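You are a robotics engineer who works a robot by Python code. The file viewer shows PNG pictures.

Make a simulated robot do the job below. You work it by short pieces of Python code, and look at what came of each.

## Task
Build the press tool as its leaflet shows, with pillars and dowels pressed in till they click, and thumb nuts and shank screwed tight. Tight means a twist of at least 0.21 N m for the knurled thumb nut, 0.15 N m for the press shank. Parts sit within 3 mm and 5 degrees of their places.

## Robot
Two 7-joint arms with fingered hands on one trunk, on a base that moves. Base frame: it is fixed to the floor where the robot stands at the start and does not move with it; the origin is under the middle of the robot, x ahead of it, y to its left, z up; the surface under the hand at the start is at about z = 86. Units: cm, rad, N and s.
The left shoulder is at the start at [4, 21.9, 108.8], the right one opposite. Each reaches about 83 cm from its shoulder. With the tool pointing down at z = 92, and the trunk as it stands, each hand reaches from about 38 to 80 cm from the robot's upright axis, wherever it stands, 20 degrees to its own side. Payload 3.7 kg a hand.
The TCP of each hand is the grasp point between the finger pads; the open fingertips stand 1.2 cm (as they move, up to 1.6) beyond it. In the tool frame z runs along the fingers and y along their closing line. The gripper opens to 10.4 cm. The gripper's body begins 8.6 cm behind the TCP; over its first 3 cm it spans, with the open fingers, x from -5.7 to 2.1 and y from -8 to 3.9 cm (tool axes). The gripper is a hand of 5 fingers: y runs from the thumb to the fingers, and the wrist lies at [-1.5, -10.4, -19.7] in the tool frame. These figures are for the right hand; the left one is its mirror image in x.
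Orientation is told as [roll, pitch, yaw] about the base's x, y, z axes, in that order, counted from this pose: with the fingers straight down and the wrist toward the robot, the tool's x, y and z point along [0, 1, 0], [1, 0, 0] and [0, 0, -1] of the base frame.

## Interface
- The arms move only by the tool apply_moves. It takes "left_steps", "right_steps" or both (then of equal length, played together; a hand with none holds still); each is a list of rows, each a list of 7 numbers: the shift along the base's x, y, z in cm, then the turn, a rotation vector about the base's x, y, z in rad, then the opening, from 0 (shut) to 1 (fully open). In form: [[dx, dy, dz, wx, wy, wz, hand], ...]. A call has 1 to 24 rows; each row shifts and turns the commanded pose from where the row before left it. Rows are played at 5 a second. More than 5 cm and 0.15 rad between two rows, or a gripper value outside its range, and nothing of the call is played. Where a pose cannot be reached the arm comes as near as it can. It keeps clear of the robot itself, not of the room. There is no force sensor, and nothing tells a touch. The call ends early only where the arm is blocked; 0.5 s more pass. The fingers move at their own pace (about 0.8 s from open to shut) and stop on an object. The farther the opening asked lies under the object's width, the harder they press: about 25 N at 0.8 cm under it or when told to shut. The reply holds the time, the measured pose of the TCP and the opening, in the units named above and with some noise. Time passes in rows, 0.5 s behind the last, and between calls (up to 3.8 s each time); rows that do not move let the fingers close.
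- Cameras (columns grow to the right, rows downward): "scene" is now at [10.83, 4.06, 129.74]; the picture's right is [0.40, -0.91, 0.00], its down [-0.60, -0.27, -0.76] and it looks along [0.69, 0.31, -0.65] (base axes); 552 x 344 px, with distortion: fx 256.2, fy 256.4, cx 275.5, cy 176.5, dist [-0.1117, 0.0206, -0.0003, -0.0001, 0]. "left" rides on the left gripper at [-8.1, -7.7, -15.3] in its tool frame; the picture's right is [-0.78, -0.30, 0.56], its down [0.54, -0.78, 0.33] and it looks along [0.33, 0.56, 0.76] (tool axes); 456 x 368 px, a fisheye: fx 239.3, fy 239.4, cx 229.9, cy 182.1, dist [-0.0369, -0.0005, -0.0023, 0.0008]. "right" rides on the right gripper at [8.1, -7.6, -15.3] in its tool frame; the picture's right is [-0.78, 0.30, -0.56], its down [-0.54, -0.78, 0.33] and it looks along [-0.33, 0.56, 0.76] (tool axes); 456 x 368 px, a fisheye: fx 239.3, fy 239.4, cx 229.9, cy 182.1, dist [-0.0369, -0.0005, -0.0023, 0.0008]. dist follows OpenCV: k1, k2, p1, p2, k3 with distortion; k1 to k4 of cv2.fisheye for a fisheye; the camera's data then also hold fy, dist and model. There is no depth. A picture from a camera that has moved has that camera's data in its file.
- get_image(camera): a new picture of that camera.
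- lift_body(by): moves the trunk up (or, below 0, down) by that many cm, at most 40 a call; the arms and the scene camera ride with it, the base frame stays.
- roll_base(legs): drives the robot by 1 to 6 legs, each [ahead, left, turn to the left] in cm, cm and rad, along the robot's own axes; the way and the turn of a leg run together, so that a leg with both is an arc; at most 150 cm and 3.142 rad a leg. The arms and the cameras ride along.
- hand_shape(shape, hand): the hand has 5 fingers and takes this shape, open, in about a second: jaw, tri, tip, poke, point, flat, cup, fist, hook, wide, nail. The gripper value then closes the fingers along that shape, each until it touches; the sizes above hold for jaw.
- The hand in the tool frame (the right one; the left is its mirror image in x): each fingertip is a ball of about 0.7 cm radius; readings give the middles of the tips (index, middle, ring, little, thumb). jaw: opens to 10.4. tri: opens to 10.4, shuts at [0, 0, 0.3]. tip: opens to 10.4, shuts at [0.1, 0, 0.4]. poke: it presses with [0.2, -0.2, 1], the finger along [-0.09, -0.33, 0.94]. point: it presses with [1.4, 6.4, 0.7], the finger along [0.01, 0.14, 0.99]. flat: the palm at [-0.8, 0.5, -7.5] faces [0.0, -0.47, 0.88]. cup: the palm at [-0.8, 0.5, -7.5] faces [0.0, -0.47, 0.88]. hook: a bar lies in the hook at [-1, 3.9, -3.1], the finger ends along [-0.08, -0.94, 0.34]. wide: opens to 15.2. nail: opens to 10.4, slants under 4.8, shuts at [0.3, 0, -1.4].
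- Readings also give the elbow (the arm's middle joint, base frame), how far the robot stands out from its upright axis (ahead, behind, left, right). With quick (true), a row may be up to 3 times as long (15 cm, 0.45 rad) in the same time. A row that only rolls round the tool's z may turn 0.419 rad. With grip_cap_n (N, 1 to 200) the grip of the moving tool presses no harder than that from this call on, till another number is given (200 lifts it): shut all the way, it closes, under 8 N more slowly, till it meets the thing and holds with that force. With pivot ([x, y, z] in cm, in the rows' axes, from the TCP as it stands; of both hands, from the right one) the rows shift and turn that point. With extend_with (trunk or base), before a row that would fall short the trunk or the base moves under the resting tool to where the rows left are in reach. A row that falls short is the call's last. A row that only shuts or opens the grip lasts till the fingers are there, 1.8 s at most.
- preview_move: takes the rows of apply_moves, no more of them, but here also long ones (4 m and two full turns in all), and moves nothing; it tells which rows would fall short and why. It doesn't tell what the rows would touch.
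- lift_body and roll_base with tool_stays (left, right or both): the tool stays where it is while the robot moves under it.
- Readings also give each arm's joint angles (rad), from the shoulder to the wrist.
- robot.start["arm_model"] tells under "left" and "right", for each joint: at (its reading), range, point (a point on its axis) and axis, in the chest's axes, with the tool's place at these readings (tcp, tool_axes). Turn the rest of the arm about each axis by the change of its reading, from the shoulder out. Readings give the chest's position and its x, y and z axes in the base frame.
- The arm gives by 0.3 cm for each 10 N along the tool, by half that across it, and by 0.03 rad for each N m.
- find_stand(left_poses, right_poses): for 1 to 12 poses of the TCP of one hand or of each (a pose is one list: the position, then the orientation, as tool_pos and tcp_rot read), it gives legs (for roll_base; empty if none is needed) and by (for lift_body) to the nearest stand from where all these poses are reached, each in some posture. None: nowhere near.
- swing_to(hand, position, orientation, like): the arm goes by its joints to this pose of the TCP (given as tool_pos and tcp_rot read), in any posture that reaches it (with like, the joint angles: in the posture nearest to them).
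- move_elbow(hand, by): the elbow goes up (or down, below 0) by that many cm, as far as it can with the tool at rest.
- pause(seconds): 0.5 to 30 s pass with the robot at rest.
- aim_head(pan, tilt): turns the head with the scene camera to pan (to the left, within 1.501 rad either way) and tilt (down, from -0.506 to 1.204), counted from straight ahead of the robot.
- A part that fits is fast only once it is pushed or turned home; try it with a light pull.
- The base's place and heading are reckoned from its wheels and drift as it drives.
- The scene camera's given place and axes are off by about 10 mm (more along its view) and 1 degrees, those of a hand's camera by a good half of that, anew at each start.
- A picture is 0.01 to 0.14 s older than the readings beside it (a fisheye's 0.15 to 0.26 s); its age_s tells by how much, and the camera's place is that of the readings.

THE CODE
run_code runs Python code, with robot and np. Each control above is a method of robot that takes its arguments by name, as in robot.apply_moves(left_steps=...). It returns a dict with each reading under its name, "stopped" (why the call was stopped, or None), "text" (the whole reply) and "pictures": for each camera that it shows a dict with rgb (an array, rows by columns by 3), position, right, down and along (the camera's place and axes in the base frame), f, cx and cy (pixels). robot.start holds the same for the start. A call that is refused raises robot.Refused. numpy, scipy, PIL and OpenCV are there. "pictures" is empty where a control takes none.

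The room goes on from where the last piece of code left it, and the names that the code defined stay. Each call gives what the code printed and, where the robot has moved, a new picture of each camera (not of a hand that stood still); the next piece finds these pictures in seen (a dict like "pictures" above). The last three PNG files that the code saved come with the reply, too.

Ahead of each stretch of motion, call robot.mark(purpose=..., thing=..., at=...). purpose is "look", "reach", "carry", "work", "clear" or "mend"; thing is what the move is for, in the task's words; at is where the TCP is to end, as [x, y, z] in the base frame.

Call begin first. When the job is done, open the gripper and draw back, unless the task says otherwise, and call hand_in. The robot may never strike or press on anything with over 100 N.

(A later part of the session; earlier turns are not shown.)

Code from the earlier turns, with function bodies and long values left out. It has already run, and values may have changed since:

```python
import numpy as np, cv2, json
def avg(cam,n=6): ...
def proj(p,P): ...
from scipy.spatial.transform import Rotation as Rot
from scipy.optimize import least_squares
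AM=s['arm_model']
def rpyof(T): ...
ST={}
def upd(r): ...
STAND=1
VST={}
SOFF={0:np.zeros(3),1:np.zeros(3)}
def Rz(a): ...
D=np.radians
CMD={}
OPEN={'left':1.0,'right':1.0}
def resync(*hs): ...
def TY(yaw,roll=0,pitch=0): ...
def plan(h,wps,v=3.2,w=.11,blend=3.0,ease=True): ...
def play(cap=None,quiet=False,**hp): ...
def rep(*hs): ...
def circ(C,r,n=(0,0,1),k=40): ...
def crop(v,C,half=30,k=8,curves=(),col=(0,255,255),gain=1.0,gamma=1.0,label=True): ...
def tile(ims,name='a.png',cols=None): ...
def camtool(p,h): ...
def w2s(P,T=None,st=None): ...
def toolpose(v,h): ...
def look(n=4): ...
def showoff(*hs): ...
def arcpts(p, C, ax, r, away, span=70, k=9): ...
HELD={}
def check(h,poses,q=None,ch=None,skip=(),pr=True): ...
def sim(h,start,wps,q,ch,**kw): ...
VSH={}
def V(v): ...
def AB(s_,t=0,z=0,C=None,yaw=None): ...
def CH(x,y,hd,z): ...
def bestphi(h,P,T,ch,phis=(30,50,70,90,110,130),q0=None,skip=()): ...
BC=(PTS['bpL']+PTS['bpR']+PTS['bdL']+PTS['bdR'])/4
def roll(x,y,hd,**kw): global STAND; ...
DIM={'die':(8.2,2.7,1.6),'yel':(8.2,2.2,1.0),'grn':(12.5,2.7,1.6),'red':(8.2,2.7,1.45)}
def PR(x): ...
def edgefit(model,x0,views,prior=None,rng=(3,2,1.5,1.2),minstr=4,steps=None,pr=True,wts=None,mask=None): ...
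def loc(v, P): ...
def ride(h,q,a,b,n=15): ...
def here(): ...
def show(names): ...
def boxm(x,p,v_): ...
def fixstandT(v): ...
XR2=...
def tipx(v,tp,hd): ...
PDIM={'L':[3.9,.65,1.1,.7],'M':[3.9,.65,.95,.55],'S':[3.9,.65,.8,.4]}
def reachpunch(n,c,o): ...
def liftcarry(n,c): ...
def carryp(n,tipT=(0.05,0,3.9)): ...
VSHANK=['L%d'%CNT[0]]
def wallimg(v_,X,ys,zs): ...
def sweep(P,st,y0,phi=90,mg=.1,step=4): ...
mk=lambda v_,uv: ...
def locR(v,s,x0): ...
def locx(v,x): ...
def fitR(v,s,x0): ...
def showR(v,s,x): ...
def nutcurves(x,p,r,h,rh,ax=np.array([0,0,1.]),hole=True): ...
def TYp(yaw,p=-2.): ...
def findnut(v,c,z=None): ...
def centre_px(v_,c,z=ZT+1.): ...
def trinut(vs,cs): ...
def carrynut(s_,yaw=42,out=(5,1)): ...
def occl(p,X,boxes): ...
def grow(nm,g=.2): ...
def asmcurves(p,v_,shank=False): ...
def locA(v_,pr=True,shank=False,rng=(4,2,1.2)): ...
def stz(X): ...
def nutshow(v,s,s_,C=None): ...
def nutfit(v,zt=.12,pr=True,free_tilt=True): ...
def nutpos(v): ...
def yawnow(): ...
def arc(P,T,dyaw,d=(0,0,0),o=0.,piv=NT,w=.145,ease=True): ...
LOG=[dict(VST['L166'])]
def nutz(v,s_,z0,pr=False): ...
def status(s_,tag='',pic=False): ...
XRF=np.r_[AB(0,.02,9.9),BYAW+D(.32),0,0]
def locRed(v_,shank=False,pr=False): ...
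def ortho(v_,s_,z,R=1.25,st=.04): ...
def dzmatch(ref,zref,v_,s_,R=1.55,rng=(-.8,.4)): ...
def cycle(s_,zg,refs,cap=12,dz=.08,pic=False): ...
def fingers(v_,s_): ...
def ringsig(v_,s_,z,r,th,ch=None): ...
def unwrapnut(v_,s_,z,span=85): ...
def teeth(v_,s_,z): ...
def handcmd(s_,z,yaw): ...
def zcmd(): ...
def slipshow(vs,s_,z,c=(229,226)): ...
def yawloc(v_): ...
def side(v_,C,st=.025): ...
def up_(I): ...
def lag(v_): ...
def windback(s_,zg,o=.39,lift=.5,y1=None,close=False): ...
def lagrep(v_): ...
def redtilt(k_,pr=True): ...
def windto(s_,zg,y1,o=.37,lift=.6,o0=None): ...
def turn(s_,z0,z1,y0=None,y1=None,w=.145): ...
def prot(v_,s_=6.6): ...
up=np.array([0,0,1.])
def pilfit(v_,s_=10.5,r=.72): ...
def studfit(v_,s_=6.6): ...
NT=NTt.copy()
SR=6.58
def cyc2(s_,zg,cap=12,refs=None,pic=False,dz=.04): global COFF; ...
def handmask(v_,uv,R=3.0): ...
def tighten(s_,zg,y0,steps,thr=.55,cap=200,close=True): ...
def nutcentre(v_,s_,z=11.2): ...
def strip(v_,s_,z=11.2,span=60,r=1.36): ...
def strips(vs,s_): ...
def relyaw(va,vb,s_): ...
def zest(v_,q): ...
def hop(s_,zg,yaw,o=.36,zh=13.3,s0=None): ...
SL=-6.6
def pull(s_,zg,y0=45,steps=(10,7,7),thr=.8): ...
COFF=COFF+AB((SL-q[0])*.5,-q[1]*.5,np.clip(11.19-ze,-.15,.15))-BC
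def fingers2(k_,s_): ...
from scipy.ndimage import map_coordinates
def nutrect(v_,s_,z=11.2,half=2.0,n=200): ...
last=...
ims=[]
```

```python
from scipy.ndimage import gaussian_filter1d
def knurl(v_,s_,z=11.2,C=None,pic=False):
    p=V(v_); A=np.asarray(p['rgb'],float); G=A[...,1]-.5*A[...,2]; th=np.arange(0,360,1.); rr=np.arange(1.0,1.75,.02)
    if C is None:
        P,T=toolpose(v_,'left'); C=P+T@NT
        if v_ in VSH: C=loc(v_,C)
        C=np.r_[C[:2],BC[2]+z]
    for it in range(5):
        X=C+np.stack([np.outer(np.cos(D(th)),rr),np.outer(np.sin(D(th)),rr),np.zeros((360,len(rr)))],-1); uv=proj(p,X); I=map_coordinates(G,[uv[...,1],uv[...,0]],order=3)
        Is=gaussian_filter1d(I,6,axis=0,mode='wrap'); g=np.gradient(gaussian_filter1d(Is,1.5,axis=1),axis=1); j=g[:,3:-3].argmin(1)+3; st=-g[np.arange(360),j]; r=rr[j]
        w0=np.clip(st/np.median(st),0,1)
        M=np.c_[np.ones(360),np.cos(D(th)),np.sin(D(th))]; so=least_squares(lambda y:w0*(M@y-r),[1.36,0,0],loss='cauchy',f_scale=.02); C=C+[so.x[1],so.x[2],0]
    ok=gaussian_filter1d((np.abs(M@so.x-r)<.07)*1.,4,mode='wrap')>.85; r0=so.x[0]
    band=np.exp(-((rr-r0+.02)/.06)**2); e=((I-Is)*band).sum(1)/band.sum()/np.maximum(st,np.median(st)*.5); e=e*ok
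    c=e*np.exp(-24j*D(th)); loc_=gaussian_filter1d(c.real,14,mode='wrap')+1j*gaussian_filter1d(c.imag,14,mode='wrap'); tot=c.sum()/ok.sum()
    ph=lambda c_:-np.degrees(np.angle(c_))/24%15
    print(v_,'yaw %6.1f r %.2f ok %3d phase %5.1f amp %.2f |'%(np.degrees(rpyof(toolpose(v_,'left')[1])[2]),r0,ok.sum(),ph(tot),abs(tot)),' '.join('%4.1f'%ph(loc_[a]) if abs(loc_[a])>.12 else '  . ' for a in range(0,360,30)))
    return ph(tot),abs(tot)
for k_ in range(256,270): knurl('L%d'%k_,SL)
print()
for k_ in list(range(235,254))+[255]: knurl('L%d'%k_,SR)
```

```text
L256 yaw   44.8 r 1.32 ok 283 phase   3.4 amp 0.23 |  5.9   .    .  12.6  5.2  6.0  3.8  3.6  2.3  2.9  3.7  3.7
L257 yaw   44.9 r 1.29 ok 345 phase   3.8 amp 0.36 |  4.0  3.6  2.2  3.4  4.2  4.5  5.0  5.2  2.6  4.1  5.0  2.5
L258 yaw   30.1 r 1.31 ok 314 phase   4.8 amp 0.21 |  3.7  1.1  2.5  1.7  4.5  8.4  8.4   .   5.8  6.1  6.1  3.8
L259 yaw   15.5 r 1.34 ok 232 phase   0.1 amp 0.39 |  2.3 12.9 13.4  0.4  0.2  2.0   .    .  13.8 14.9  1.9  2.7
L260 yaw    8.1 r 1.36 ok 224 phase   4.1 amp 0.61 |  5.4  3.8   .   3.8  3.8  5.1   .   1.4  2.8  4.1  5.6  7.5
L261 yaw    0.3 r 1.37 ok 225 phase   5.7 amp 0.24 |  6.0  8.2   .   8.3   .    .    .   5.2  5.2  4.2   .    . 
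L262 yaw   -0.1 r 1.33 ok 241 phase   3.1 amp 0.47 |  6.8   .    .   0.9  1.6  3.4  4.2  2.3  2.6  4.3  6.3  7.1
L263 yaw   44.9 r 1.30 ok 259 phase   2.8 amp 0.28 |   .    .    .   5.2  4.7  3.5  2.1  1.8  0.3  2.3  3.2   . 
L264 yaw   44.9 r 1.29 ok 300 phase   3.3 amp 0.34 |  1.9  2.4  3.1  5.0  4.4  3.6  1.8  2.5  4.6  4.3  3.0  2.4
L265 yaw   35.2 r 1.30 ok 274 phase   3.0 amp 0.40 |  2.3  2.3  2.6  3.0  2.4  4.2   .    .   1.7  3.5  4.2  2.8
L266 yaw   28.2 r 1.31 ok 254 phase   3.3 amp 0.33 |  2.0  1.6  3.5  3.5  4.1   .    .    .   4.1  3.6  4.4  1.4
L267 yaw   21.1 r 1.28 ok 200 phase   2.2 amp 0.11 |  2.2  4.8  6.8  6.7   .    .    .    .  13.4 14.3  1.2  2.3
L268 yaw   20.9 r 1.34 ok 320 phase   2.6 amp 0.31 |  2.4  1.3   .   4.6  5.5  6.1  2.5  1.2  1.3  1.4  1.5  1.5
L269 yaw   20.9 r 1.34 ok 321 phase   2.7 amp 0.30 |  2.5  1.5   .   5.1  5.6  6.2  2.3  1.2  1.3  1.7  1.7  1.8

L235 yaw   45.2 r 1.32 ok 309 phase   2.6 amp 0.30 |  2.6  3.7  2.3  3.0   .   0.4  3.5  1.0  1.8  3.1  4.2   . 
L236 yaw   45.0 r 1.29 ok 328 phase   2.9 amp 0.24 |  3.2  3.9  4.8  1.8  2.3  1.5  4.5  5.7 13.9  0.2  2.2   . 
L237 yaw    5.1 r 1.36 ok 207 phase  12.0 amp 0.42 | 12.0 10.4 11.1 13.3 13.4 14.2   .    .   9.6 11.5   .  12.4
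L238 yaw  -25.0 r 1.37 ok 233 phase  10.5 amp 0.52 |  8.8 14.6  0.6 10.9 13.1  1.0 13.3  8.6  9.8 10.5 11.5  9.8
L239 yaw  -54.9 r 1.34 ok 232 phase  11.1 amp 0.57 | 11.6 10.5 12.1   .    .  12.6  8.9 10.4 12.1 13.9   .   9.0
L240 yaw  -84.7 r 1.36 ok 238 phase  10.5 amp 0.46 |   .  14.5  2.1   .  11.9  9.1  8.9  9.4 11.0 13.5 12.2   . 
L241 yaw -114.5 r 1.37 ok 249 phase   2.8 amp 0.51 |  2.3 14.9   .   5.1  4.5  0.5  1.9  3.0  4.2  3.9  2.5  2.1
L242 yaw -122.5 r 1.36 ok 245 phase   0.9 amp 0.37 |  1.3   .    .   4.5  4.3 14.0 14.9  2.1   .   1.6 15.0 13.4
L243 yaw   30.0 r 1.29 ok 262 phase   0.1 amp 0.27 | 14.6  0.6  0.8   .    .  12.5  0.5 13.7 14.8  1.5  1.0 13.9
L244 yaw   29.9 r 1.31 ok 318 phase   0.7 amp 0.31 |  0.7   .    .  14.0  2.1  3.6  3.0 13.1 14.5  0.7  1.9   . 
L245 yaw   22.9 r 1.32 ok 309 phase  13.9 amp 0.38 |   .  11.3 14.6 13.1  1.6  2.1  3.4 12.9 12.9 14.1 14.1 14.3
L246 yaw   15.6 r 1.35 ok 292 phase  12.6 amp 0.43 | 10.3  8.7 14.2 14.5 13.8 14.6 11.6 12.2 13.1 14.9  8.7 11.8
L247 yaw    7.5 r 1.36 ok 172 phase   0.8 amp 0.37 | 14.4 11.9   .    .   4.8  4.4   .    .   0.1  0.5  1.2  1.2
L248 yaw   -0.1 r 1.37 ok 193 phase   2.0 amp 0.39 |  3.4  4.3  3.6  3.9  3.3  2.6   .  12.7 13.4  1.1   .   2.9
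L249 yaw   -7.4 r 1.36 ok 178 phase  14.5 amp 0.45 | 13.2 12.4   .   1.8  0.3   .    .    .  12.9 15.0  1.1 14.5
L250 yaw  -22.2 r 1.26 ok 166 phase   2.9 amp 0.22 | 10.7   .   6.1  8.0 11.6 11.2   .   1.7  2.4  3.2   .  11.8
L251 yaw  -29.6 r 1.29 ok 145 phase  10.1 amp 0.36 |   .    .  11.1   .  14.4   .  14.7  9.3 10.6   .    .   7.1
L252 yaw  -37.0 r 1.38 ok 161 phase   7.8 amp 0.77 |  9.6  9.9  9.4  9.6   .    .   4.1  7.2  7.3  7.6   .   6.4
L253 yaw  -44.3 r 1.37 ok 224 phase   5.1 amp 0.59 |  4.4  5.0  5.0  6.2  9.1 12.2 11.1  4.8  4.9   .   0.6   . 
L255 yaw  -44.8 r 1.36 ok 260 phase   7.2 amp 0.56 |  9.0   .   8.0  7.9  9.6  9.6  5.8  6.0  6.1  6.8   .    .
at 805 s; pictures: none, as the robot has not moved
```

```python
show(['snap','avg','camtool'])
def lagN(n=16):
    p=avg('left',n); P,T=camtool(p,'left'); Pc,Tc=CMD['left']; e=Tc.T@(P-Pc); r=np.degrees(Rot.from_matrix(T@Tc.T).as_rotvec())
    ft=np.array(ST['left_fingertips'])[[0,1,4]]; print('   t%.1f yaw %.0f lag %.2f (tilt %.2f %.2f) shift tool %s w %.2f tips %s'%(ST['t'],yawnow(),r[2],r[0],r[1],e.round(2),ST['left_grip_width'],ft.tolist())); return r[2],e
l0=lagN()
robot.mark(purpose='work',thing='knurled thumb nut',at=[float(a) for a in AB(SL,0,11.3)])
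COFF=COFF+(AB(.06,-.06,0)-BC)
ps=windto(SL,11.32,45,o=.35,lift=.5); check('left',ps); play(left=ps,quiet=True); l1=lagN()
P,T=handcmd(SL,11.2,45); play(left=[(P,T,0.)]*7,cap=200,quiet=True); l2=lagN(); k=look(); va='L%d'%k; knurl(va,SL)
play(left=[handcmd(SL,11.2,45-8.3*i)+(0.,) for i in (1,2,3)],quiet=True); l3=lagN(); k=look(); vb='L%d'%k; knurl(vb,SL)
tile([crop(v_,(234,228),(30,32),7,gamma=.6) for v_ in (va,vb)])
```

```text
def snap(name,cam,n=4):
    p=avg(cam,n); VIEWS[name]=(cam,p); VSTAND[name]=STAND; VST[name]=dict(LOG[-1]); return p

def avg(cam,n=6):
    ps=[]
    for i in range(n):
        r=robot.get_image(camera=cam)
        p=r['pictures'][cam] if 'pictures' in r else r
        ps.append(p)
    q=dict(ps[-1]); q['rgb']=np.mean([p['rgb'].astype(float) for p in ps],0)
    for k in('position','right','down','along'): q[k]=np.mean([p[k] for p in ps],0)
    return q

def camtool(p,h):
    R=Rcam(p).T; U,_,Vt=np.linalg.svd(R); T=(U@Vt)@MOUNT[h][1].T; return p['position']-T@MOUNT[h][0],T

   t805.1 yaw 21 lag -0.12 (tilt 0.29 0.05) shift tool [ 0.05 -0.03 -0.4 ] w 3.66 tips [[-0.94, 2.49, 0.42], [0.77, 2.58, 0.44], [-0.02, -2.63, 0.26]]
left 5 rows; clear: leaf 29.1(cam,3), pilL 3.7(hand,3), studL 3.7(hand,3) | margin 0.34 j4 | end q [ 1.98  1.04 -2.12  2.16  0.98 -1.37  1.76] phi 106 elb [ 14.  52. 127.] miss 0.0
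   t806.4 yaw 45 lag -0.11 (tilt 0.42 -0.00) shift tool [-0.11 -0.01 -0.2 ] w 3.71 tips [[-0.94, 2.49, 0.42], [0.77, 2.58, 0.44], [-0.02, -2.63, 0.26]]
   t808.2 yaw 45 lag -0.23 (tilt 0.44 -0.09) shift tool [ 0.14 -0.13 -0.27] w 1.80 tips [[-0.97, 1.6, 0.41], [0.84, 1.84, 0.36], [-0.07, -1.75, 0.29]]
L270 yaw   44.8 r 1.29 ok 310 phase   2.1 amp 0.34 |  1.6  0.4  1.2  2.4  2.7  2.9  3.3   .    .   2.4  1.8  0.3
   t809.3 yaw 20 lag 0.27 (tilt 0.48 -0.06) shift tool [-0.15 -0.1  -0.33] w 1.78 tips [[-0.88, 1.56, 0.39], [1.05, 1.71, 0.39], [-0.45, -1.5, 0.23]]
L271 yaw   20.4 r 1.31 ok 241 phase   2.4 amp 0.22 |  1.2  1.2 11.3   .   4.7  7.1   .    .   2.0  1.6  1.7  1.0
at 809 s; pictures: scene, left, a.png
```

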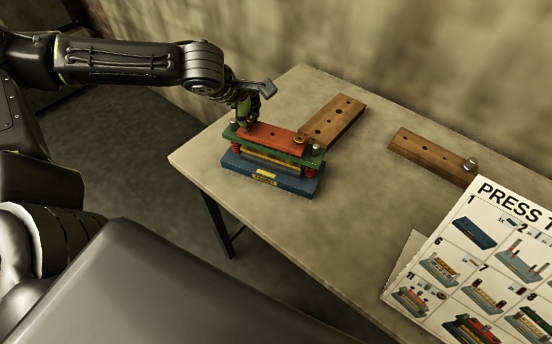

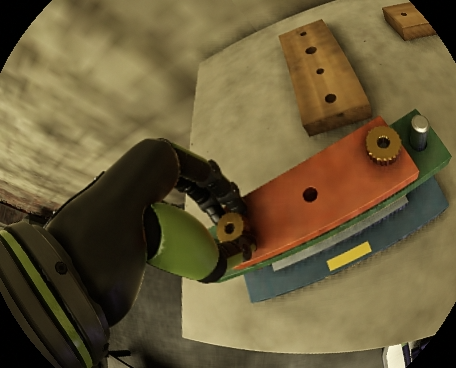

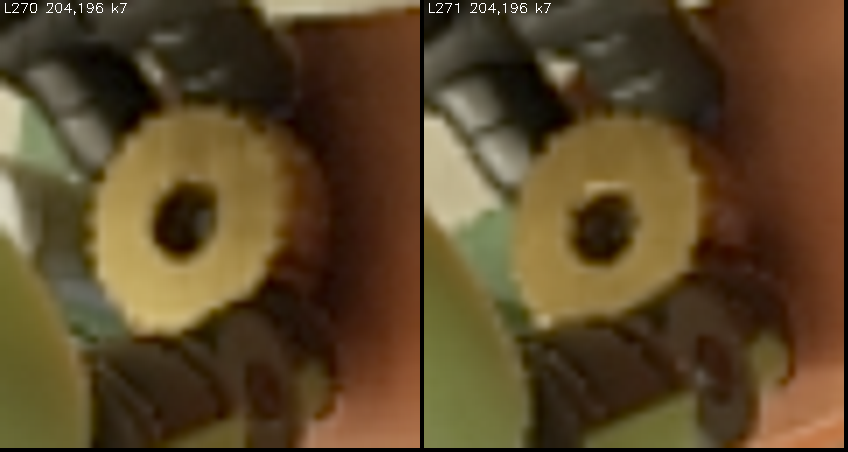

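```python
upd(robot.pause(seconds=.5)); l4=lagN(24); k=look(); vc='L%d'%k; knurl(vc,SL); print(relyaw(vb,vc,SL))
```

```text
t809.8 yaw 20 lag 0.40 (tilt 0.41 -0.08) shift tool [-0.15 -0.1  -0.32] w 1.78 tips [[-1.08, 1.46, 0.41], [0.97, 1.73, 0.33], [-0.45, -1.5, 0.23]]
L272 yaw   20.5 r 1.31 ok 240 phase   2.6 amp 0.27 |  2.6  0.6 12.7   .   4.6  6.8   .    .   2.7  2.8  2.3  2.0
hand turned -0.43 deg (sd 0.02, n 77), moved [ 0.01  0.   -0.03]
at 810 s; pictures: scene
```

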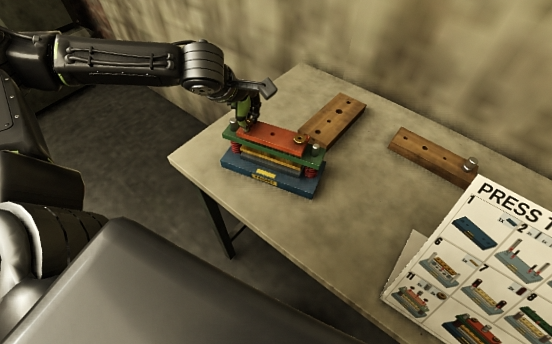

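```python
P,T=CMD['left']; play(left=[(P,T,.33)]*4,quiet=True); l5=lagN(24); k=look(); vd='L%d'%k; knurl(vd,SL); print(relyaw(vc,vd,SL))
```

```text
t811.7 yaw 20 lag 0.11 (tilt 0.42 -0.09) shift tool [-0.05 -0.01 -0.4 ] w 3.60 tips [[-0.84, 2.5, 0.36], [0.9, 2.43, 0.38], [-0.01, -2.44, 0.21]]
L273 yaw   20.2 r 1.34 ok 291 phase   0.5 amp 0.54 |  2.6  2.5   .   2.6  2.9  3.2  1.3 14.0 14.1 14.8  1.6  2.4
hand turned -0.13 deg (sd 0.02, n 117), moved [-0.07  0.09  0.01]
at 812 s; pictures: scene, left
```

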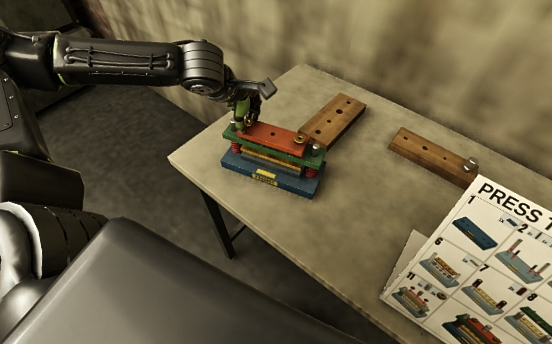

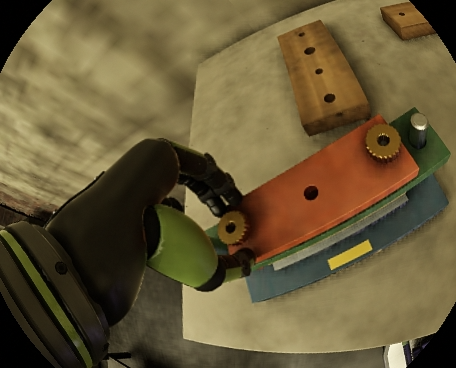

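```python
k=look(); ve='L%d'%k; lagN(24); print(relyaw(vd,ve,SL)); print('269->274 (commanded -0.9):',relyaw('L269',ve,SL)); print('268->269',relyaw('L268','L269',SL)); print('267->269',relyaw('L267','L269',SL)); print('263->264',relyaw('L263','L264',SL));print('256->257',relyaw('L256','L257',SL)); print('264->270',relyaw('L264','L270',SL)); print('243->244',relyaw('L243','L244',SR)); print('253->254',relyaw('L253','L254',SR));print('254->255',relyaw('L254','L255',SR))
for i in range(6):
    r=robot.get_image(camera='left'); p=r['pictures']['left']; P,T=camtool(p,'left'); print(r.get('t'),p.get('age_s'),P,np.degrees(rpyof(T)))
print(r.keys(),p.keys())
```

```text
t811.7 yaw 20 lag 0.11 (tilt 0.42 -0.09) shift tool [-0.05 -0.01 -0.4 ] w 3.60 tips [[-0.84, 2.5, 0.36], [0.9, 2.43, 0.38], [-0.01, -2.44, 0.21]]
hand turned -0.00 deg (sd 0.01, n 120), moved [-0.  0.  0.]
269->274 (commanded -0.9): hand turned -0.64 deg (sd 0.03, n 71), moved [-0.1  -0.15 -0.03]
268->269 hand turned -0.00 deg (sd 0.02, n 72), moved [ 0.   -0.   -0.01]
267->269 hand turned -0.18 deg (sd 0.02, n 116), moved [-0.11  0.25 -0.05]
263->264 hand turned -0.05 deg (sd 0.04, n 40), moved [-0.03  0.15 -0.02]
256->257 hand turned -0.06 deg (sd 0.03, n 40), moved [ 0.05 -0.14 -0.1 ]
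264->270 hand turned -0.14 deg (sd 0.03, n 38), moved [-0.06 -0.17 -0.01]
243->244 hand turned 0.09 deg (sd 0.03, n 51), moved [-0.04  0.06 -0.02]
253->254 hand turned 0.01 deg (sd 0.02, n 48), moved [ 0.   -0.    0.01]
254->255 hand turned -0.36 deg (sd 0.02, n 49), moved [-0.03  0.12  0.02]
None 0.187 [43.02 39.42 99.75] [ 0.36 -0.24 21.09]
None 0.187 [43.02 39.42 99.75] [ 0.36 -0.24 21.09]
None 0.187 [43.02 39.42 99.75] [ 0.36 -0.24 21.09]
None 0.187 [43.02 39.42 99.75] [ 0.36 -0.24 21.09]
None 0.187 [43.02 39.42 99.75] [ 0.36 -0.24 21.09]
None 0.187 [43.02 39.42 99.75] [ 0.36 -0.24 21.09]
dict_keys(['stopped', 'text', 'taken', 'pictures']) dict_keys(['position', 'right', 'down', 'along', 'f', 'cx', 'cy', 'fy', 'dist', 'model', 'age_s', 'rgb'])
at 812 s; pictures: none, as the robot has not moved
```

```python
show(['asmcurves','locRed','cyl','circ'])
def ballc(p,C,r=.7):
    d=C-p['position']; d/=np.linalg.norm(d); return circ(C,r,d)
def tipsW(k_,ref=None):
    v_='L%d'%k_
    locA(v_,pr=False); P,T=toolpose(v_,'left'); Pl=loc(v_,P); Tl=Rz(-VSH[v_][1])@T
    return np.array([Pl+Tl@np.array(f) for f in np.array(VST[v_]['left_fingertips'])[[0,1,4]]])
def redtop():
    hl,hw,th=DIM['red']; R=PR(XRF); c=np.array([[-hw,-hl,0],[hw,-hl,0],[hw,hl,0],[-hw,hl,0],[-hw,-hl,0]])@R.T+XRF[:3]
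    return np.vstack([np.linspace(a,b,12) for a,b in zip(c[:-1],c[1:])])
ims=[]
for k_,s_ in((243,SR),(251,SR),(239,SR),(274,SL)):
    X=tipsW(k_); print(k_,[stz(x).round(2) for x in X]); v_='S%d'%k_; locA(v_,pr=False)
    cv=lambda p:[ballc(p,x) for x in X]+[(redtop(),(255,255,0))]+[(c,(255,0,255)) for c in (circ(AB(s_,0,11.23),1.38),circ(AB(s_,0,10.28),1.38))]
    ims+= [crop(v_,AB(s_,0,11.),(20,19),8,cv,gamma=.55),crop(v_,AB(s_,0,11.),(20,19),8,gamma=.55)]
tile(ims,'a.png',cols=4)
```

```text
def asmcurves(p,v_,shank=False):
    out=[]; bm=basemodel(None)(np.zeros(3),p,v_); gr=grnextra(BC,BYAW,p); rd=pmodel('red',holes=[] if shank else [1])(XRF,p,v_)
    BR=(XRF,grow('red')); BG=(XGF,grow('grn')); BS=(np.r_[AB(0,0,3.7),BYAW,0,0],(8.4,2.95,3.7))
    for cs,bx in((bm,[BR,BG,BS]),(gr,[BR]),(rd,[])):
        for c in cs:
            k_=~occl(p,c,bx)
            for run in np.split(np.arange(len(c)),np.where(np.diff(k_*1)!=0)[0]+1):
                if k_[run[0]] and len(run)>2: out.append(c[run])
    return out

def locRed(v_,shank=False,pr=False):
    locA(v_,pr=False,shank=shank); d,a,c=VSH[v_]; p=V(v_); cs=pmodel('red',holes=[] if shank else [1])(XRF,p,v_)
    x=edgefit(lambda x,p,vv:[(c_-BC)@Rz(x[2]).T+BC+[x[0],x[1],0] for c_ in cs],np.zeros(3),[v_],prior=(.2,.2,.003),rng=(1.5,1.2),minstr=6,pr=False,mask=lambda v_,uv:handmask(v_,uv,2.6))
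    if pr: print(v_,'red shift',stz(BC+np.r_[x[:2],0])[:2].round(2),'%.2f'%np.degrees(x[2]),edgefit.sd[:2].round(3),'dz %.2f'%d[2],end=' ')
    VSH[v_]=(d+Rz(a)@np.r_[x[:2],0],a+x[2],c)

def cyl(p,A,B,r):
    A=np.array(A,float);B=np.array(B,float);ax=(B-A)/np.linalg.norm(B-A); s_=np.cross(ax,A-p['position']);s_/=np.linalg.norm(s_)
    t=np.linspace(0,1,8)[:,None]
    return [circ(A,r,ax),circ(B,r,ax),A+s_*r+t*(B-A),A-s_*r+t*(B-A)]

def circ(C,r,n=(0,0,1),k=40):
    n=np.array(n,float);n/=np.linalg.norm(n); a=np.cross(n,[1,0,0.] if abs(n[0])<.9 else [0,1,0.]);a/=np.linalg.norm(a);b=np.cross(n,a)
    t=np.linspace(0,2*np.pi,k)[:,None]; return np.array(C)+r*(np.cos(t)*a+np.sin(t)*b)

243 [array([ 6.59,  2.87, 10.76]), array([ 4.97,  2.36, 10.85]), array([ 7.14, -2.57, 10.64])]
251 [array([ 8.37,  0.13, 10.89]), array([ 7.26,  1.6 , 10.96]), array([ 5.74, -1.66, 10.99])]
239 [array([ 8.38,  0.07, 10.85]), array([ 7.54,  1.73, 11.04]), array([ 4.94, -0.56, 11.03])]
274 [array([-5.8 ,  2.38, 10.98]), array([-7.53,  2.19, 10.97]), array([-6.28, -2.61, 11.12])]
at 812 s; pictures: a.png
```

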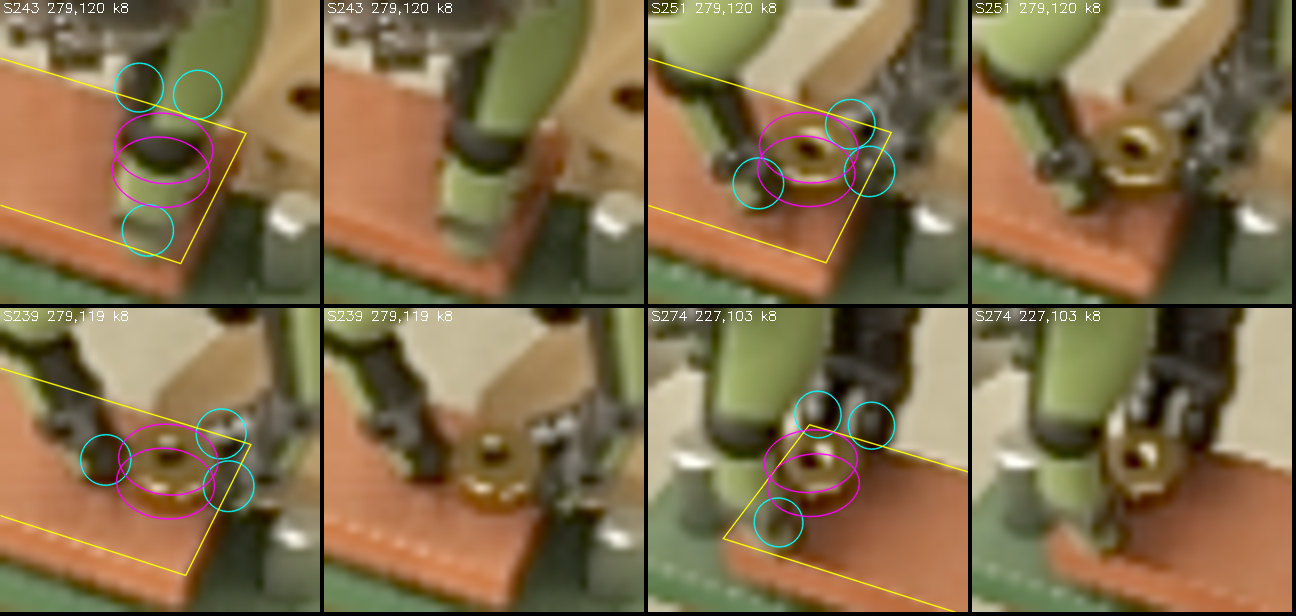

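```python
robot.mark(purpose='look',thing='knurled thumb nut',at=[float(a) for a in AB(SL,0,11.3)])
vp=ve
for d_ in (-.3,.3):
    P,T=CMD['left']; play(left=[(P,Rz(D(d_))@T,OPEN['left'])]*3,quiet=True); k=look(); v_='L%d'%k; lagN(1); print(d_,relyaw(vp,v_,SL)); vp=v_
```

```text
t812.8 yaw 20 lag -0.07 (tilt 0.47 -0.18) shift tool [ 0.06 -0.13 -0.26] w 3.51 tips [[-0.9, 2.29, 0.46], [0.9, 2.43, 0.38], [-0.01, -2.44, 0.21]]
-0.3 hand turned -0.51 deg (sd 0.02, n 118), moved [-0.02  0.04 -0.07]
   t813.5 yaw 20 lag -0.35 (tilt 0.47 -0.18) shift tool [ 0.09 -0.12 -0.25] w 3.61 tips [[-0.9, 2.41, 0.37], [0.9, 2.43, 0.38], [-0.01, -2.44, 0.21]]
0.3 hand turned -0.01 deg (sd 0.02, n 117), moved [0.   0.03 0.06]
at 814 s; pictures: scene
```

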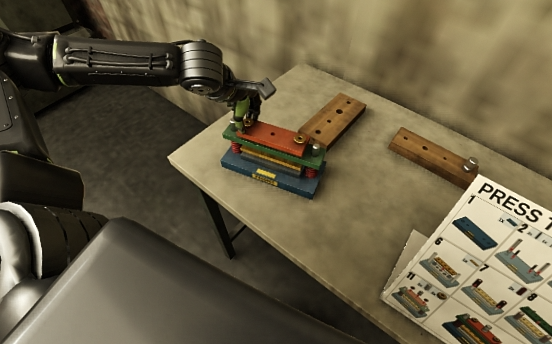

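```python
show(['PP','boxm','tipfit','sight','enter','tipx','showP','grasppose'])
C0=np.array([77.4,-9.1,90.7])
tile([crop(v_,C0,(26,30),6,gamma=.6) for v_ in VSHANK+['L136']]+[crop('S276',C0,(13,15),12,gamma=.6),crop('R276',C0,(13,15),12,gamma=.6)],'a.png',cols=3)
print([ (v_,V(v_)['position'].round(1)) for v_ in VSHANK+['L136']])
```

```text
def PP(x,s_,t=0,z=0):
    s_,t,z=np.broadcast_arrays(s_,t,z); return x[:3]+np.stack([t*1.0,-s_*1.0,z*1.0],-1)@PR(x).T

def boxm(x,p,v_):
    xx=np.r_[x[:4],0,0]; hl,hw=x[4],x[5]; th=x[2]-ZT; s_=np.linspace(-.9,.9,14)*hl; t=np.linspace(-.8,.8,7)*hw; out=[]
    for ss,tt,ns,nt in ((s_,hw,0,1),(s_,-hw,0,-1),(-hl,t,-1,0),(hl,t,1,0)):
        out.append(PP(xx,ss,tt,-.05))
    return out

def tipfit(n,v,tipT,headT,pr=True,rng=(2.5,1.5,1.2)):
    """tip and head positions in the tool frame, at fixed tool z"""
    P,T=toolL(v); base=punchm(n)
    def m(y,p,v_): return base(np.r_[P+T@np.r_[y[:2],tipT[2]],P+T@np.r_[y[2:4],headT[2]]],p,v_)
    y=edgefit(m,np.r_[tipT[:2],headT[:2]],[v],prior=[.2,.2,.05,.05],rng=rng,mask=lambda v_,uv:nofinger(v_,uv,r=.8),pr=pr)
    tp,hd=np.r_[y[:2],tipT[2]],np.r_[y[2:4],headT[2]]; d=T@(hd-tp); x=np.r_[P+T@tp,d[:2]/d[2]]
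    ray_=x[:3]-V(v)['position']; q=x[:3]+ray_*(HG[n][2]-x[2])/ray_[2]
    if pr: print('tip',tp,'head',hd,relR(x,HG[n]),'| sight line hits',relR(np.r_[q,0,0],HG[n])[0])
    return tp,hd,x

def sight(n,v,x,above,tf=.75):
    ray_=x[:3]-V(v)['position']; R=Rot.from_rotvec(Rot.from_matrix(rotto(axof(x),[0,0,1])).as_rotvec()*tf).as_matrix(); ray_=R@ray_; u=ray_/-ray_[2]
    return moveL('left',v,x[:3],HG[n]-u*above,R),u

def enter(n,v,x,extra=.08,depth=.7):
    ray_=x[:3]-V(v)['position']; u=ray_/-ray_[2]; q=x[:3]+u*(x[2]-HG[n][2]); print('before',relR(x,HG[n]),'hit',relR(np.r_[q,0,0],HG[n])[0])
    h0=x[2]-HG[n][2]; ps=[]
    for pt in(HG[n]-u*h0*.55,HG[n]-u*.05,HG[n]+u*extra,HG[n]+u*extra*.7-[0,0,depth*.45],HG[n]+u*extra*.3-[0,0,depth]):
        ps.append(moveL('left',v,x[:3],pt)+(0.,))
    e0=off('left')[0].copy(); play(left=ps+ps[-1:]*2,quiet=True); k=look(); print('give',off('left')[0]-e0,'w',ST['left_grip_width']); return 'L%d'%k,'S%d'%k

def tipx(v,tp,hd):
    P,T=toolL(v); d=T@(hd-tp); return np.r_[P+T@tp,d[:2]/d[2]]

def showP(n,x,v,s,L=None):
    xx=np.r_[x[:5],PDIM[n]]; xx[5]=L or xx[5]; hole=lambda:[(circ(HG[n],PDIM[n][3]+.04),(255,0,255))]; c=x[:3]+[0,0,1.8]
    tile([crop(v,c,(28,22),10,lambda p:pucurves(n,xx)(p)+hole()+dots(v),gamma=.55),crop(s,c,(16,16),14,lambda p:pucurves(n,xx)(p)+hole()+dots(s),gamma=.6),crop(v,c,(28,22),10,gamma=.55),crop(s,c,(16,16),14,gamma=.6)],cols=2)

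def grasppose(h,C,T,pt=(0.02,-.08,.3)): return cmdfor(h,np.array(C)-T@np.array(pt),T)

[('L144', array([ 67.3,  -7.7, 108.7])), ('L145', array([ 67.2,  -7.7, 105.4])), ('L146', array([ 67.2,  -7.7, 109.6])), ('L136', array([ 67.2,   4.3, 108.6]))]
at 814 s; pictures: a.png
```

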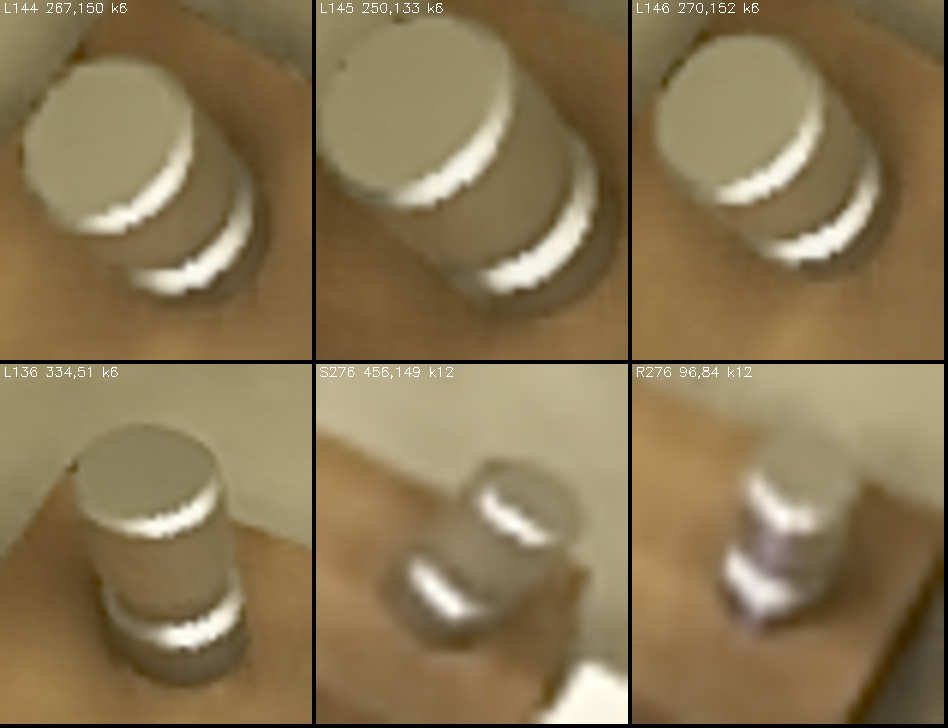

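```python
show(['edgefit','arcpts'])
print(XR2)
vs=['L136','L144','L145','L146']
for v_ in vs:
    VSH.pop(v_,None)
    x=edgefit(lambda x,p,vv:boxm(np.r_[x,XR2[4:]],p,vv),XR2[:4],[v_],prior=[.3,.3,.2,.01],rng=(4,2,1.5),mask=lambda v_,uv:(uv[:,1]<200)|(uv[:,0]>265)|(uv[:,1]>300),pr=False); print(v_,(x-XR2[:4]).round(3))
def shankm(y,p,v_):
    C=np.r_[y[:2],0]; d=(p['position']-C)*[1,1,0]; d/=np.linalg.norm(d); sd=np.cross(up,d); zt,rb,rc,zc,ch=y[2:7]
    out=[arcpts(p,C+up*zt,up,rb-ch,-d,50,11),arcpts(p,C+up*zt,up,rb-ch,d,35,9),arcpts(p,C+up*(zt-ch),up,rb,d,35,9),arcpts(p,C+up*(zc-ch*.7),up,rc,d,35,9),arcpts(p,C+up*88.67,up,rc,d,50,11)]
    D_=np.linalg.norm((p['position']-C)[:2]); a=np.arcsin(rb/D_)
    for sg in(1,-1): out.append(C+rb*(sg*sd*np.cos(a)+d*np.sin(a))+up*np.linspace(zc+.7,zt-.3,6)[:,None])
    return out
y=edgefit(shankm,[77.4,-9.1,92.7,1.2,1.4,89.7,.2],vs,prior=[.5,.5,.5,.3,.3,.5,.1],rng=(4,2.5,1.5,1.2))
tile([crop(v_,C0,(26,30),6,lambda p:shankm(y,p,v_),gamma=.6) for v_ in vs],'a.png',cols=4)
tile([crop('S276',(410,300),(30,26),10,gamma=.8),crop('R276',(228,184),(228,184),2,gamma=.8)],'b.png')
```

```text
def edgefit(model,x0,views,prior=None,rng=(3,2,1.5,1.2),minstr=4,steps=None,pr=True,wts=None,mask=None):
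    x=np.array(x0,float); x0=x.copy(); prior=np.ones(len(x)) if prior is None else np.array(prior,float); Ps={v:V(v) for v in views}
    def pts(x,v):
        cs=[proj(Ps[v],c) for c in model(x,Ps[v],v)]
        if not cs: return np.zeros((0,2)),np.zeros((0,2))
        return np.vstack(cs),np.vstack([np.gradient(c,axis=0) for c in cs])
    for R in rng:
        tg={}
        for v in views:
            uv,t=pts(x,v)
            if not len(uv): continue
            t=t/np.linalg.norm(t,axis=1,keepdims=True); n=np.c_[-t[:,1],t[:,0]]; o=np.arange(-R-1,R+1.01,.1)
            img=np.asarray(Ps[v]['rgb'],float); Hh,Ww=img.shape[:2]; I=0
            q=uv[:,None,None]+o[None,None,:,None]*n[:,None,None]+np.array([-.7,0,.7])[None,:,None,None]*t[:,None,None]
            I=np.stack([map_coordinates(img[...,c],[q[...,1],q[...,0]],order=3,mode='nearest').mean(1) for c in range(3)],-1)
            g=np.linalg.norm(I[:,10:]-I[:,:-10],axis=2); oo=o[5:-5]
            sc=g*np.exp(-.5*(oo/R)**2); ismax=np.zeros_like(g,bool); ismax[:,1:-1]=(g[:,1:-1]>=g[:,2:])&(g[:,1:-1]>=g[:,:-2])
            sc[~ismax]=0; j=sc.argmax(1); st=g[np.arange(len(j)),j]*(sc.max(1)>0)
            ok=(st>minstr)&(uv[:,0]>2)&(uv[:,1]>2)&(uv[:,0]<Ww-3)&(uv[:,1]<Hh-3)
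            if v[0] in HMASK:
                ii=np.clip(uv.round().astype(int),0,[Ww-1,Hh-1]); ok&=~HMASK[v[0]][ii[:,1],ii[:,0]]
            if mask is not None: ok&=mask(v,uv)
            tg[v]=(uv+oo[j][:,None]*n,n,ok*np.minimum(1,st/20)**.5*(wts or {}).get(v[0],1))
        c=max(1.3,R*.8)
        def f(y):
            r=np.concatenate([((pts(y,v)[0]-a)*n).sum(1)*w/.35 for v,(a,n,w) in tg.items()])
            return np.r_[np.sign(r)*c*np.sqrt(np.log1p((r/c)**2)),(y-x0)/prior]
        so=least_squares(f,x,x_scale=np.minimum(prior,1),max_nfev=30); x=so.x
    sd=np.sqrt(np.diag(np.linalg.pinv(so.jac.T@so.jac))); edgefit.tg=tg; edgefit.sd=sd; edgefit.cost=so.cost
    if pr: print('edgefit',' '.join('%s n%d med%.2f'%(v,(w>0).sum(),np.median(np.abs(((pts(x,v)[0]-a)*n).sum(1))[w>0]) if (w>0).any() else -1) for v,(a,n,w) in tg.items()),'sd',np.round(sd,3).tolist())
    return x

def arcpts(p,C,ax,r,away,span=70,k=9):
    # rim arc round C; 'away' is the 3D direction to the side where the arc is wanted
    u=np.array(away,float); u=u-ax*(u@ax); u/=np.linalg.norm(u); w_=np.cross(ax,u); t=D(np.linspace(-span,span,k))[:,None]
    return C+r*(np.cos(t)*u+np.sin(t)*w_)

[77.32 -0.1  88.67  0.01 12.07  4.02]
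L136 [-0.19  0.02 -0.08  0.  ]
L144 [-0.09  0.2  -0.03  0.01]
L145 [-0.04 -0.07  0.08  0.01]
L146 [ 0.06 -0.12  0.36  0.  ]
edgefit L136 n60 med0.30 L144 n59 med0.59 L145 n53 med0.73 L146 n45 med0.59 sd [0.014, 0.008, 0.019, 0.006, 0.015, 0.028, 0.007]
at 814 s; pictures: a.png, b.png
```

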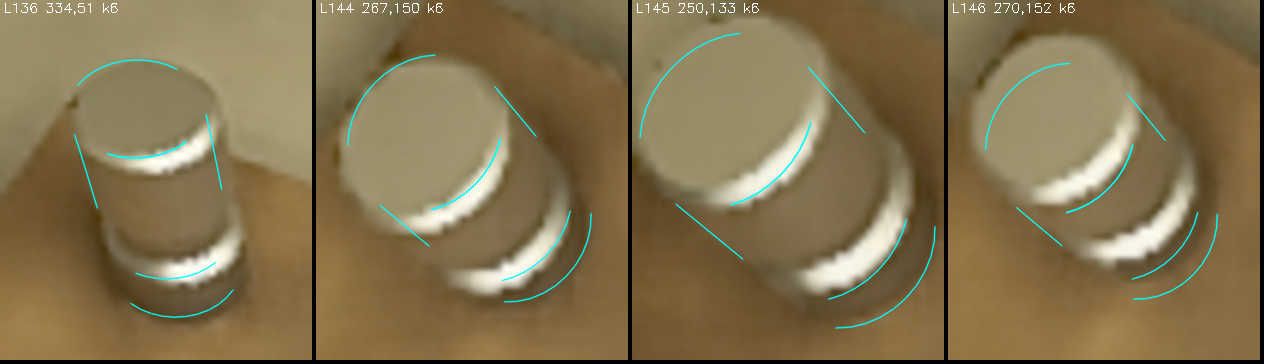

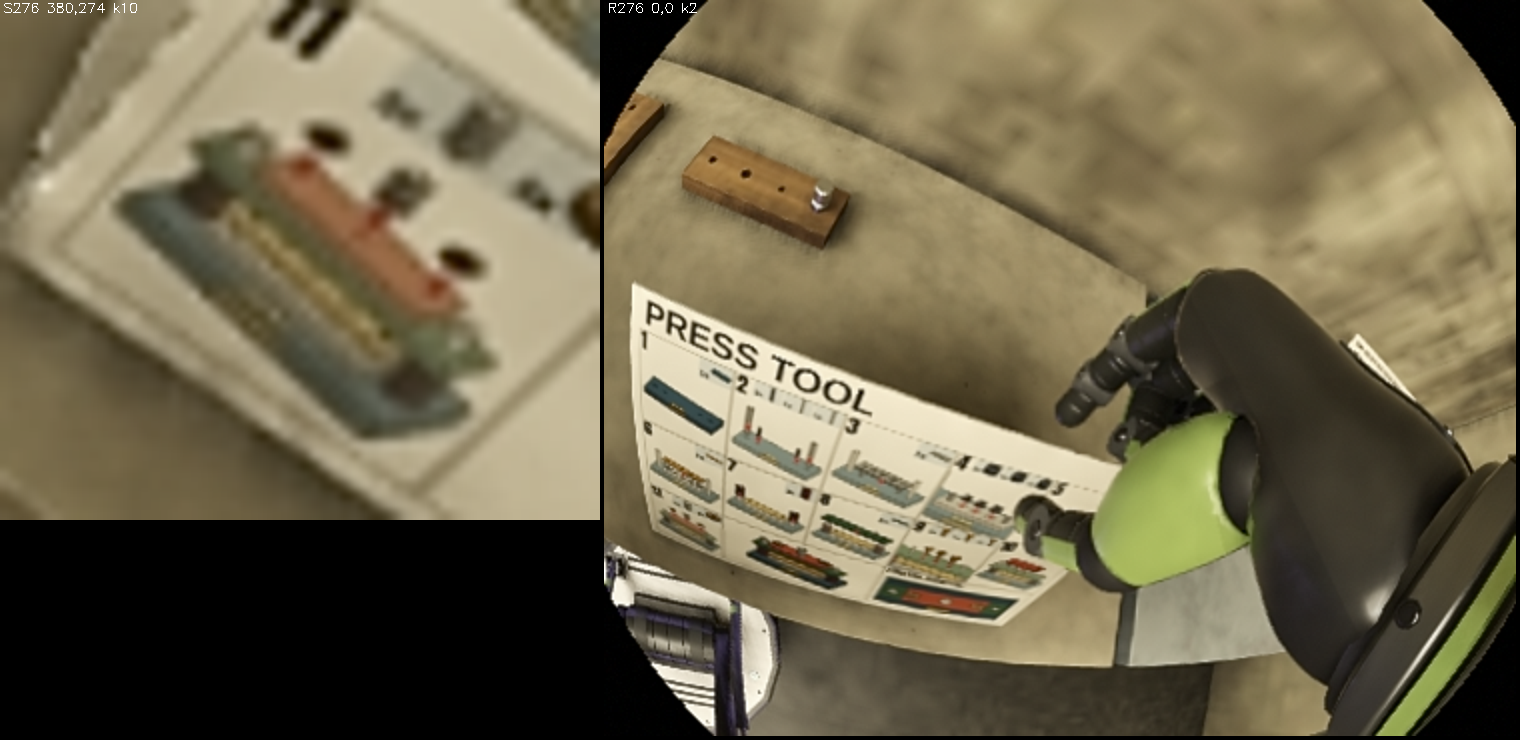

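```python
def shm2(y,p,v_):
    i=vs.index(v_); return shankm(np.r_[y[5+2*i:7+2*i],y[:5]],p,v_)
y0=np.r_[92.6,1.25,1.45,89.9,.18, 77.25,-9.15, 77.4,-8.9, 77.45,-9.2, 77.8,-9.0]
y=edgefit(shm2,y0,vs,prior=[.5,.3,.3,.5,.1]+[.4]*8,rng=(3,2.5,1.5,1.2)); print(y)
tile([crop(v_,C0,(26,30),6,lambda p:shm2(y,p,v_),gamma=.6) for v_ in vs],'a.png',cols=4)
```

```text
edgefit L136 n60 med0.18 L144 n60 med0.19 L145 n61 med0.19 L146 n60 med0.22 sd [0.037, 0.005, 0.025, 0.018, 0.005, 0.023, 0.029, 0.026, 0.01, 0.03, 0.009, 0.026, 0.011]
[92.62  1.27  1.31 89.93  0.17 77.29 -9.11 77.45 -9.   77.56 -9.27 77.78 -9.34]
at 814 s; pictures: a.png
```

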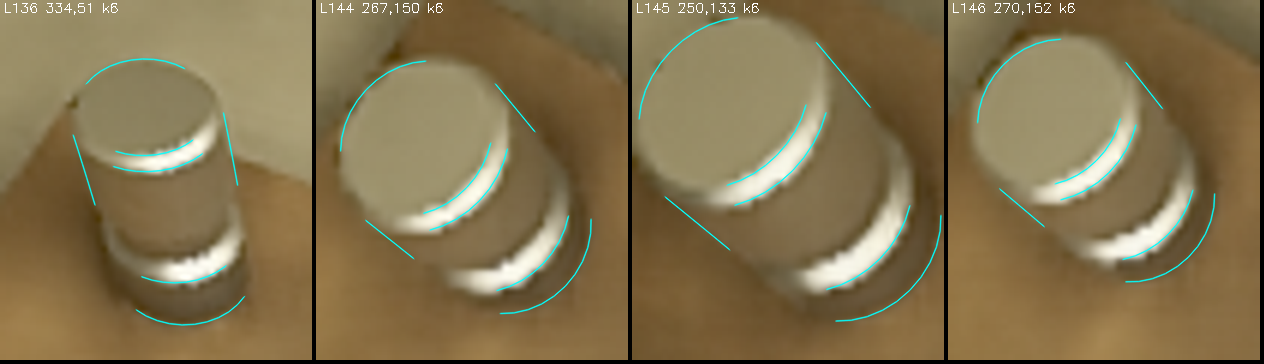

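```python
HELD.pop('left',None)
SK=np.array([77.42,-9.12,92.62]); q0=np.array(ST['left_joint angles']); print(here())
lo,hi=np.array(AM['left']['range']).T; print(lo,hi)
for st in ((10.7,0,3),(10.7,0,-5),(10.7,0,-12),(10.7,5,-10),(10.7,8,-18),(10.7,-4,3),(10.7,-4,-5)):
    for yw in (-22,-35,-50):
        print(st,yw,bestphi('left',np.r_[SK[:2],91.7],TY(yw),CH(*st,120.9),phis=(70,90,110),q0=np.array([1.5,.3,-1.8,1.,1.5,-1.5,1.])))
```

```text
(np.float64(6.1714129792863375), np.float64(-0.05011010222680312), np.float64(13.848853197298954), 121.06)
[-1.15 -0.4  -2.57  0.03 -2.86 -2.01 -3.  ] [2.97 2.57 2.57 2.51 2.86 2.01 3.  ]
(10.7, 0, 3) -22 70:x0 | 90:x0 | 110:x0
(10.7, 0, 3) -35 70:x1 | 90:x1 | 110:x1
(10.7, 0, 3) -50 70:x2 | 90:x2 | 110:x2
(10.7, 0, -5) -22 70:L9 P7 m0.4/j2 q2=-0.0 | 90:L9 P10 m0.4/j2 q2=-0.0 | 110:L9 P11 m0.4/j2 q2=-0.0
(10.7, 0, -5) -35 70:L11 P7 m0.4/j2 q2=-0.0 | 90:L11 P9 m0.4/j2 q2=0.0 | 110:L11 P11 m0.4/j2 q2=-0.0
(10.7, 0, -5) -50 70:L11 P9 m0.3/j2 q2=-0.1 | 90:L11 P10 m0.4/j2 q2=-0.0 | 110:L11 P11 m0.3/j2 q2=-0.1
(10.7, 0, -12) -22 70:L11 P5 m0.6/j2 q2=0.2 | 90:L11 P9 m0.6/j2 q2=0.2 | 110:L11 P11 m0.6/j2 q2=0.2
(10.7, 0, -12) -35 70:L12 P5 m0.6/j2 q2=0.2 | 90:L13 P9 m0.6/j2 q2=0.2 | 110:L13 P11 m0.6/j2 q2=0.2
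(10.7, 0, -12) -50 70:L14 P6 m0.6/j2 q2=0.2 | 90:L14 P9 m0.6/j2 q2=0.2 | 110:L14 P11 m0.6/j2 q2=0.2
(10.7, 5, -10) -22 70:L10 P7 m0.4/j2 q2=-0.0 | 90:L10 P9 m0.4/j2 q2=-0.0 | 110:L10 P11 m0.3/j2 q2=-0.1
(10.7, 5, -10) -35 70:L11 P7 m0.4/j2 q2=-0.0 | 90:L12 P9 m0.4/j2 q2=-0.0 | 110:L12 P11 m0.4/j2 q2=-0.0
(10.7, 5, -10) -50 70:L12 P8 m0.3/j2 q2=-0.1 | 90:L13 P9 m0.4/j2 q2=-0.0 | 110:L12 P11 m0.3/j2 q2=-0.1
(10.7, 8, -18) -22 70:L11 P6 m0.5/j2 q2=0.1 | 90:L12 P9 m0.5/j2 q2=0.1 | 110:L12 P11 m0.5/j2 q2=0.1
(10.7, 8, -18) -35 70:L13 P6 m0.5/j2 q2=0.1 | 90:L13 P9 m0.6/j2 q2=0.2 | 110:L13 P11 m0.5/j2 q2=0.1
(10.7, 8, -18) -50 70:L14 P6 m0.5/j2 q2=0.1 | 90:L14 P9 m0.6/j2 q2=0.2 | 110:L14 P11 m0.5/j2 q2=0.1
(10.7, -4, 3) -22 70:L7 P11 m0.2/j2 q2=-0.2 | 90:L7 P11 m0.2/j2 q2=-0.2 | 110:L7 P11 m0.2/j2 q2=-0.2
(10.7, -4, 3) -35 70:L8 P11 m0.2/j2 q2=-0.2 | 90:L8 P11 m0.2/j2 q2=-0.2 | 110:L8 P11 m0.2/j2 q2=-0.2
(10.7, -4, 3) -50 70:x0 | 90:x0 | 110:x0
(10.7, -4, -5) -22 70:L9 P7 m0.5/j2 q2=0.1 | 90:L10 P9 m0.5/j2 q2=0.1 | 110:L10 P11 m0.5/j2 q2=0.1
(10.7, -4, -5) -35 70:L11 P7 m0.5/j2 q2=0.1 | 90:L11 P9 m0.5/j2 q2=0.1 | 110:L11 P11 m0.5/j2 q2=0.1
(10.7, -4, -5) -50 70:L12 P8 m0.5/j2 q2=0.1 | 90:L12 P10 m0.5/j2 q2=0.1 | 110:L12 P11 m0.5/j2 q2=0.1
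at 814 s; pictures: none, as the robot has not moved
```

```python
A_=here(); B_=(10.7,0,-8,A_[3]); TS=TY(-30)
Pend=np.array([72.,-4.,102.]); rel=Rz(-D(B_[2]))@(Pend-[B_[0],B_[1],0]); Pw=Rz(D(A_[2]))@rel+[A_[0],A_[1],0]; Tw=TY(-30+A_[2]-B_[2]); print(Pw)
P,T=w2s(Pw,Tw); P0,T0_=CMD['left']
ps=plan('left',[(P0+[0,0,4.5],T0_,.36),(P0*.45+P*.55+[0,0,4],None,.42),(P,T,.42)],v=3.4,blend=[2,6])
ps=plan('left',[(P0+[0,0,4.5],T0_,.36),(np.r_[(P0*.45+P*.55)[:2],105],TY(8),.42),(P,T,.42)],v=3.4,blend=[2,6])
Q=check('left',ps); e=ride('left',Q[-1],A_,B_); ride('right',ST['right_joint angles'],A_,B_)
sv=SOFF[STAND].copy(); SOFF[STAND]=np.zeros(3)
q,st=sim('left',e,[(np.r_[SK[:2],96.5],TS),(np.r_[SK[:2],91.7],TS)],Q[-1],CH(*B_),skip=('shank',))
SOFF[STAND]=sv
```

```text
[ 64.56  19.05 102.  ]
left 12 rows; clear: leaf 15.6(cam,11), pilL 4.9(hand,0), studL 4.7(hand,0) | margin 0.35 j4 | end q [ 1.8   0.38 -1.92  1.38  1.4  -0.84  0.77] phi 110 elb [ 30.  39. 127.] miss 0.0
ride left  end [ 72.12  -3.8  102.05] yaw -30
ride right  end [ 35.9  -40.77 125.04] yaw -33
left 7 rows; clear: leaf 10.5(cam,0) | margin 0.48 j2 | end q [ 1.53  0.08 -1.92  0.83  1.46 -0.7   0.53] phi 108 elb [ 49.  18. 119.] miss 0.0
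at 814 s; pictures: none, as the robot has not moved
```

```python
robot.mark(purpose='reach',thing='press shank',at=[77.4,-9.1,91.7])
play(left=ps); roll(10.7,0,-8); resync(); SOFF[STAND]=np.r_[.15,-.1,D(-.35)]; k=look(); fixstandT('S%d'%k); showoff('left'); rep('left'); print(here())
```

```text
t816.4 left [63.87, 19.57, 102.29] rpy [-0.06  0.06 -7.28] err [-0.19 -0.21  0.29] [-0.05  0.06 -0.  ] w 4.35 elb [29.98, 39.21, 127.75] q [1.81, 0.38, -1.92, 1.39, 1.4, -0.85, 0.77] chestz 121.2
rolled in 2.1 s None {} at [10.78 -0.  ] -8.6 stands out [67.8, 30.7, 39.2, 60.0]
locT S277 [-0.3   0.21 -0.01] 0.14 deg n 133 sd [0.02 0.02 0.01]
locT S277 [ 0.03 -0.01 -0.  ] 0.04 deg n 124 sd [0.01 0.02 0.01]
stand 18 [ 0.39 -0.31] -0.5252905344015145
left cam-derived [ 71.67  -3.91 102.23] [  0.09   0.03 -29.7 ] minus cmd [ 0.16  0.1  -0.11] [ 0.07  0.06 -0.14]
t818.5 left [71.51, -4.01, 102.34] rpy [  0.06  -0.06 -29.56] err [0. 0. 0.] [0. 0. 0.] w 4.35 elb [47.5, 26.93, 127.87] q [1.81, 0.38, -1.92, 1.39, 1.4, -0.85, 0.78] chestz 121.2
(np.float64(10.744882326302218), np.float64(-0.0399143771336945), np.float64(-8.26022076866763), 121.2)
at 819 s; pictures: scene, right, left
```

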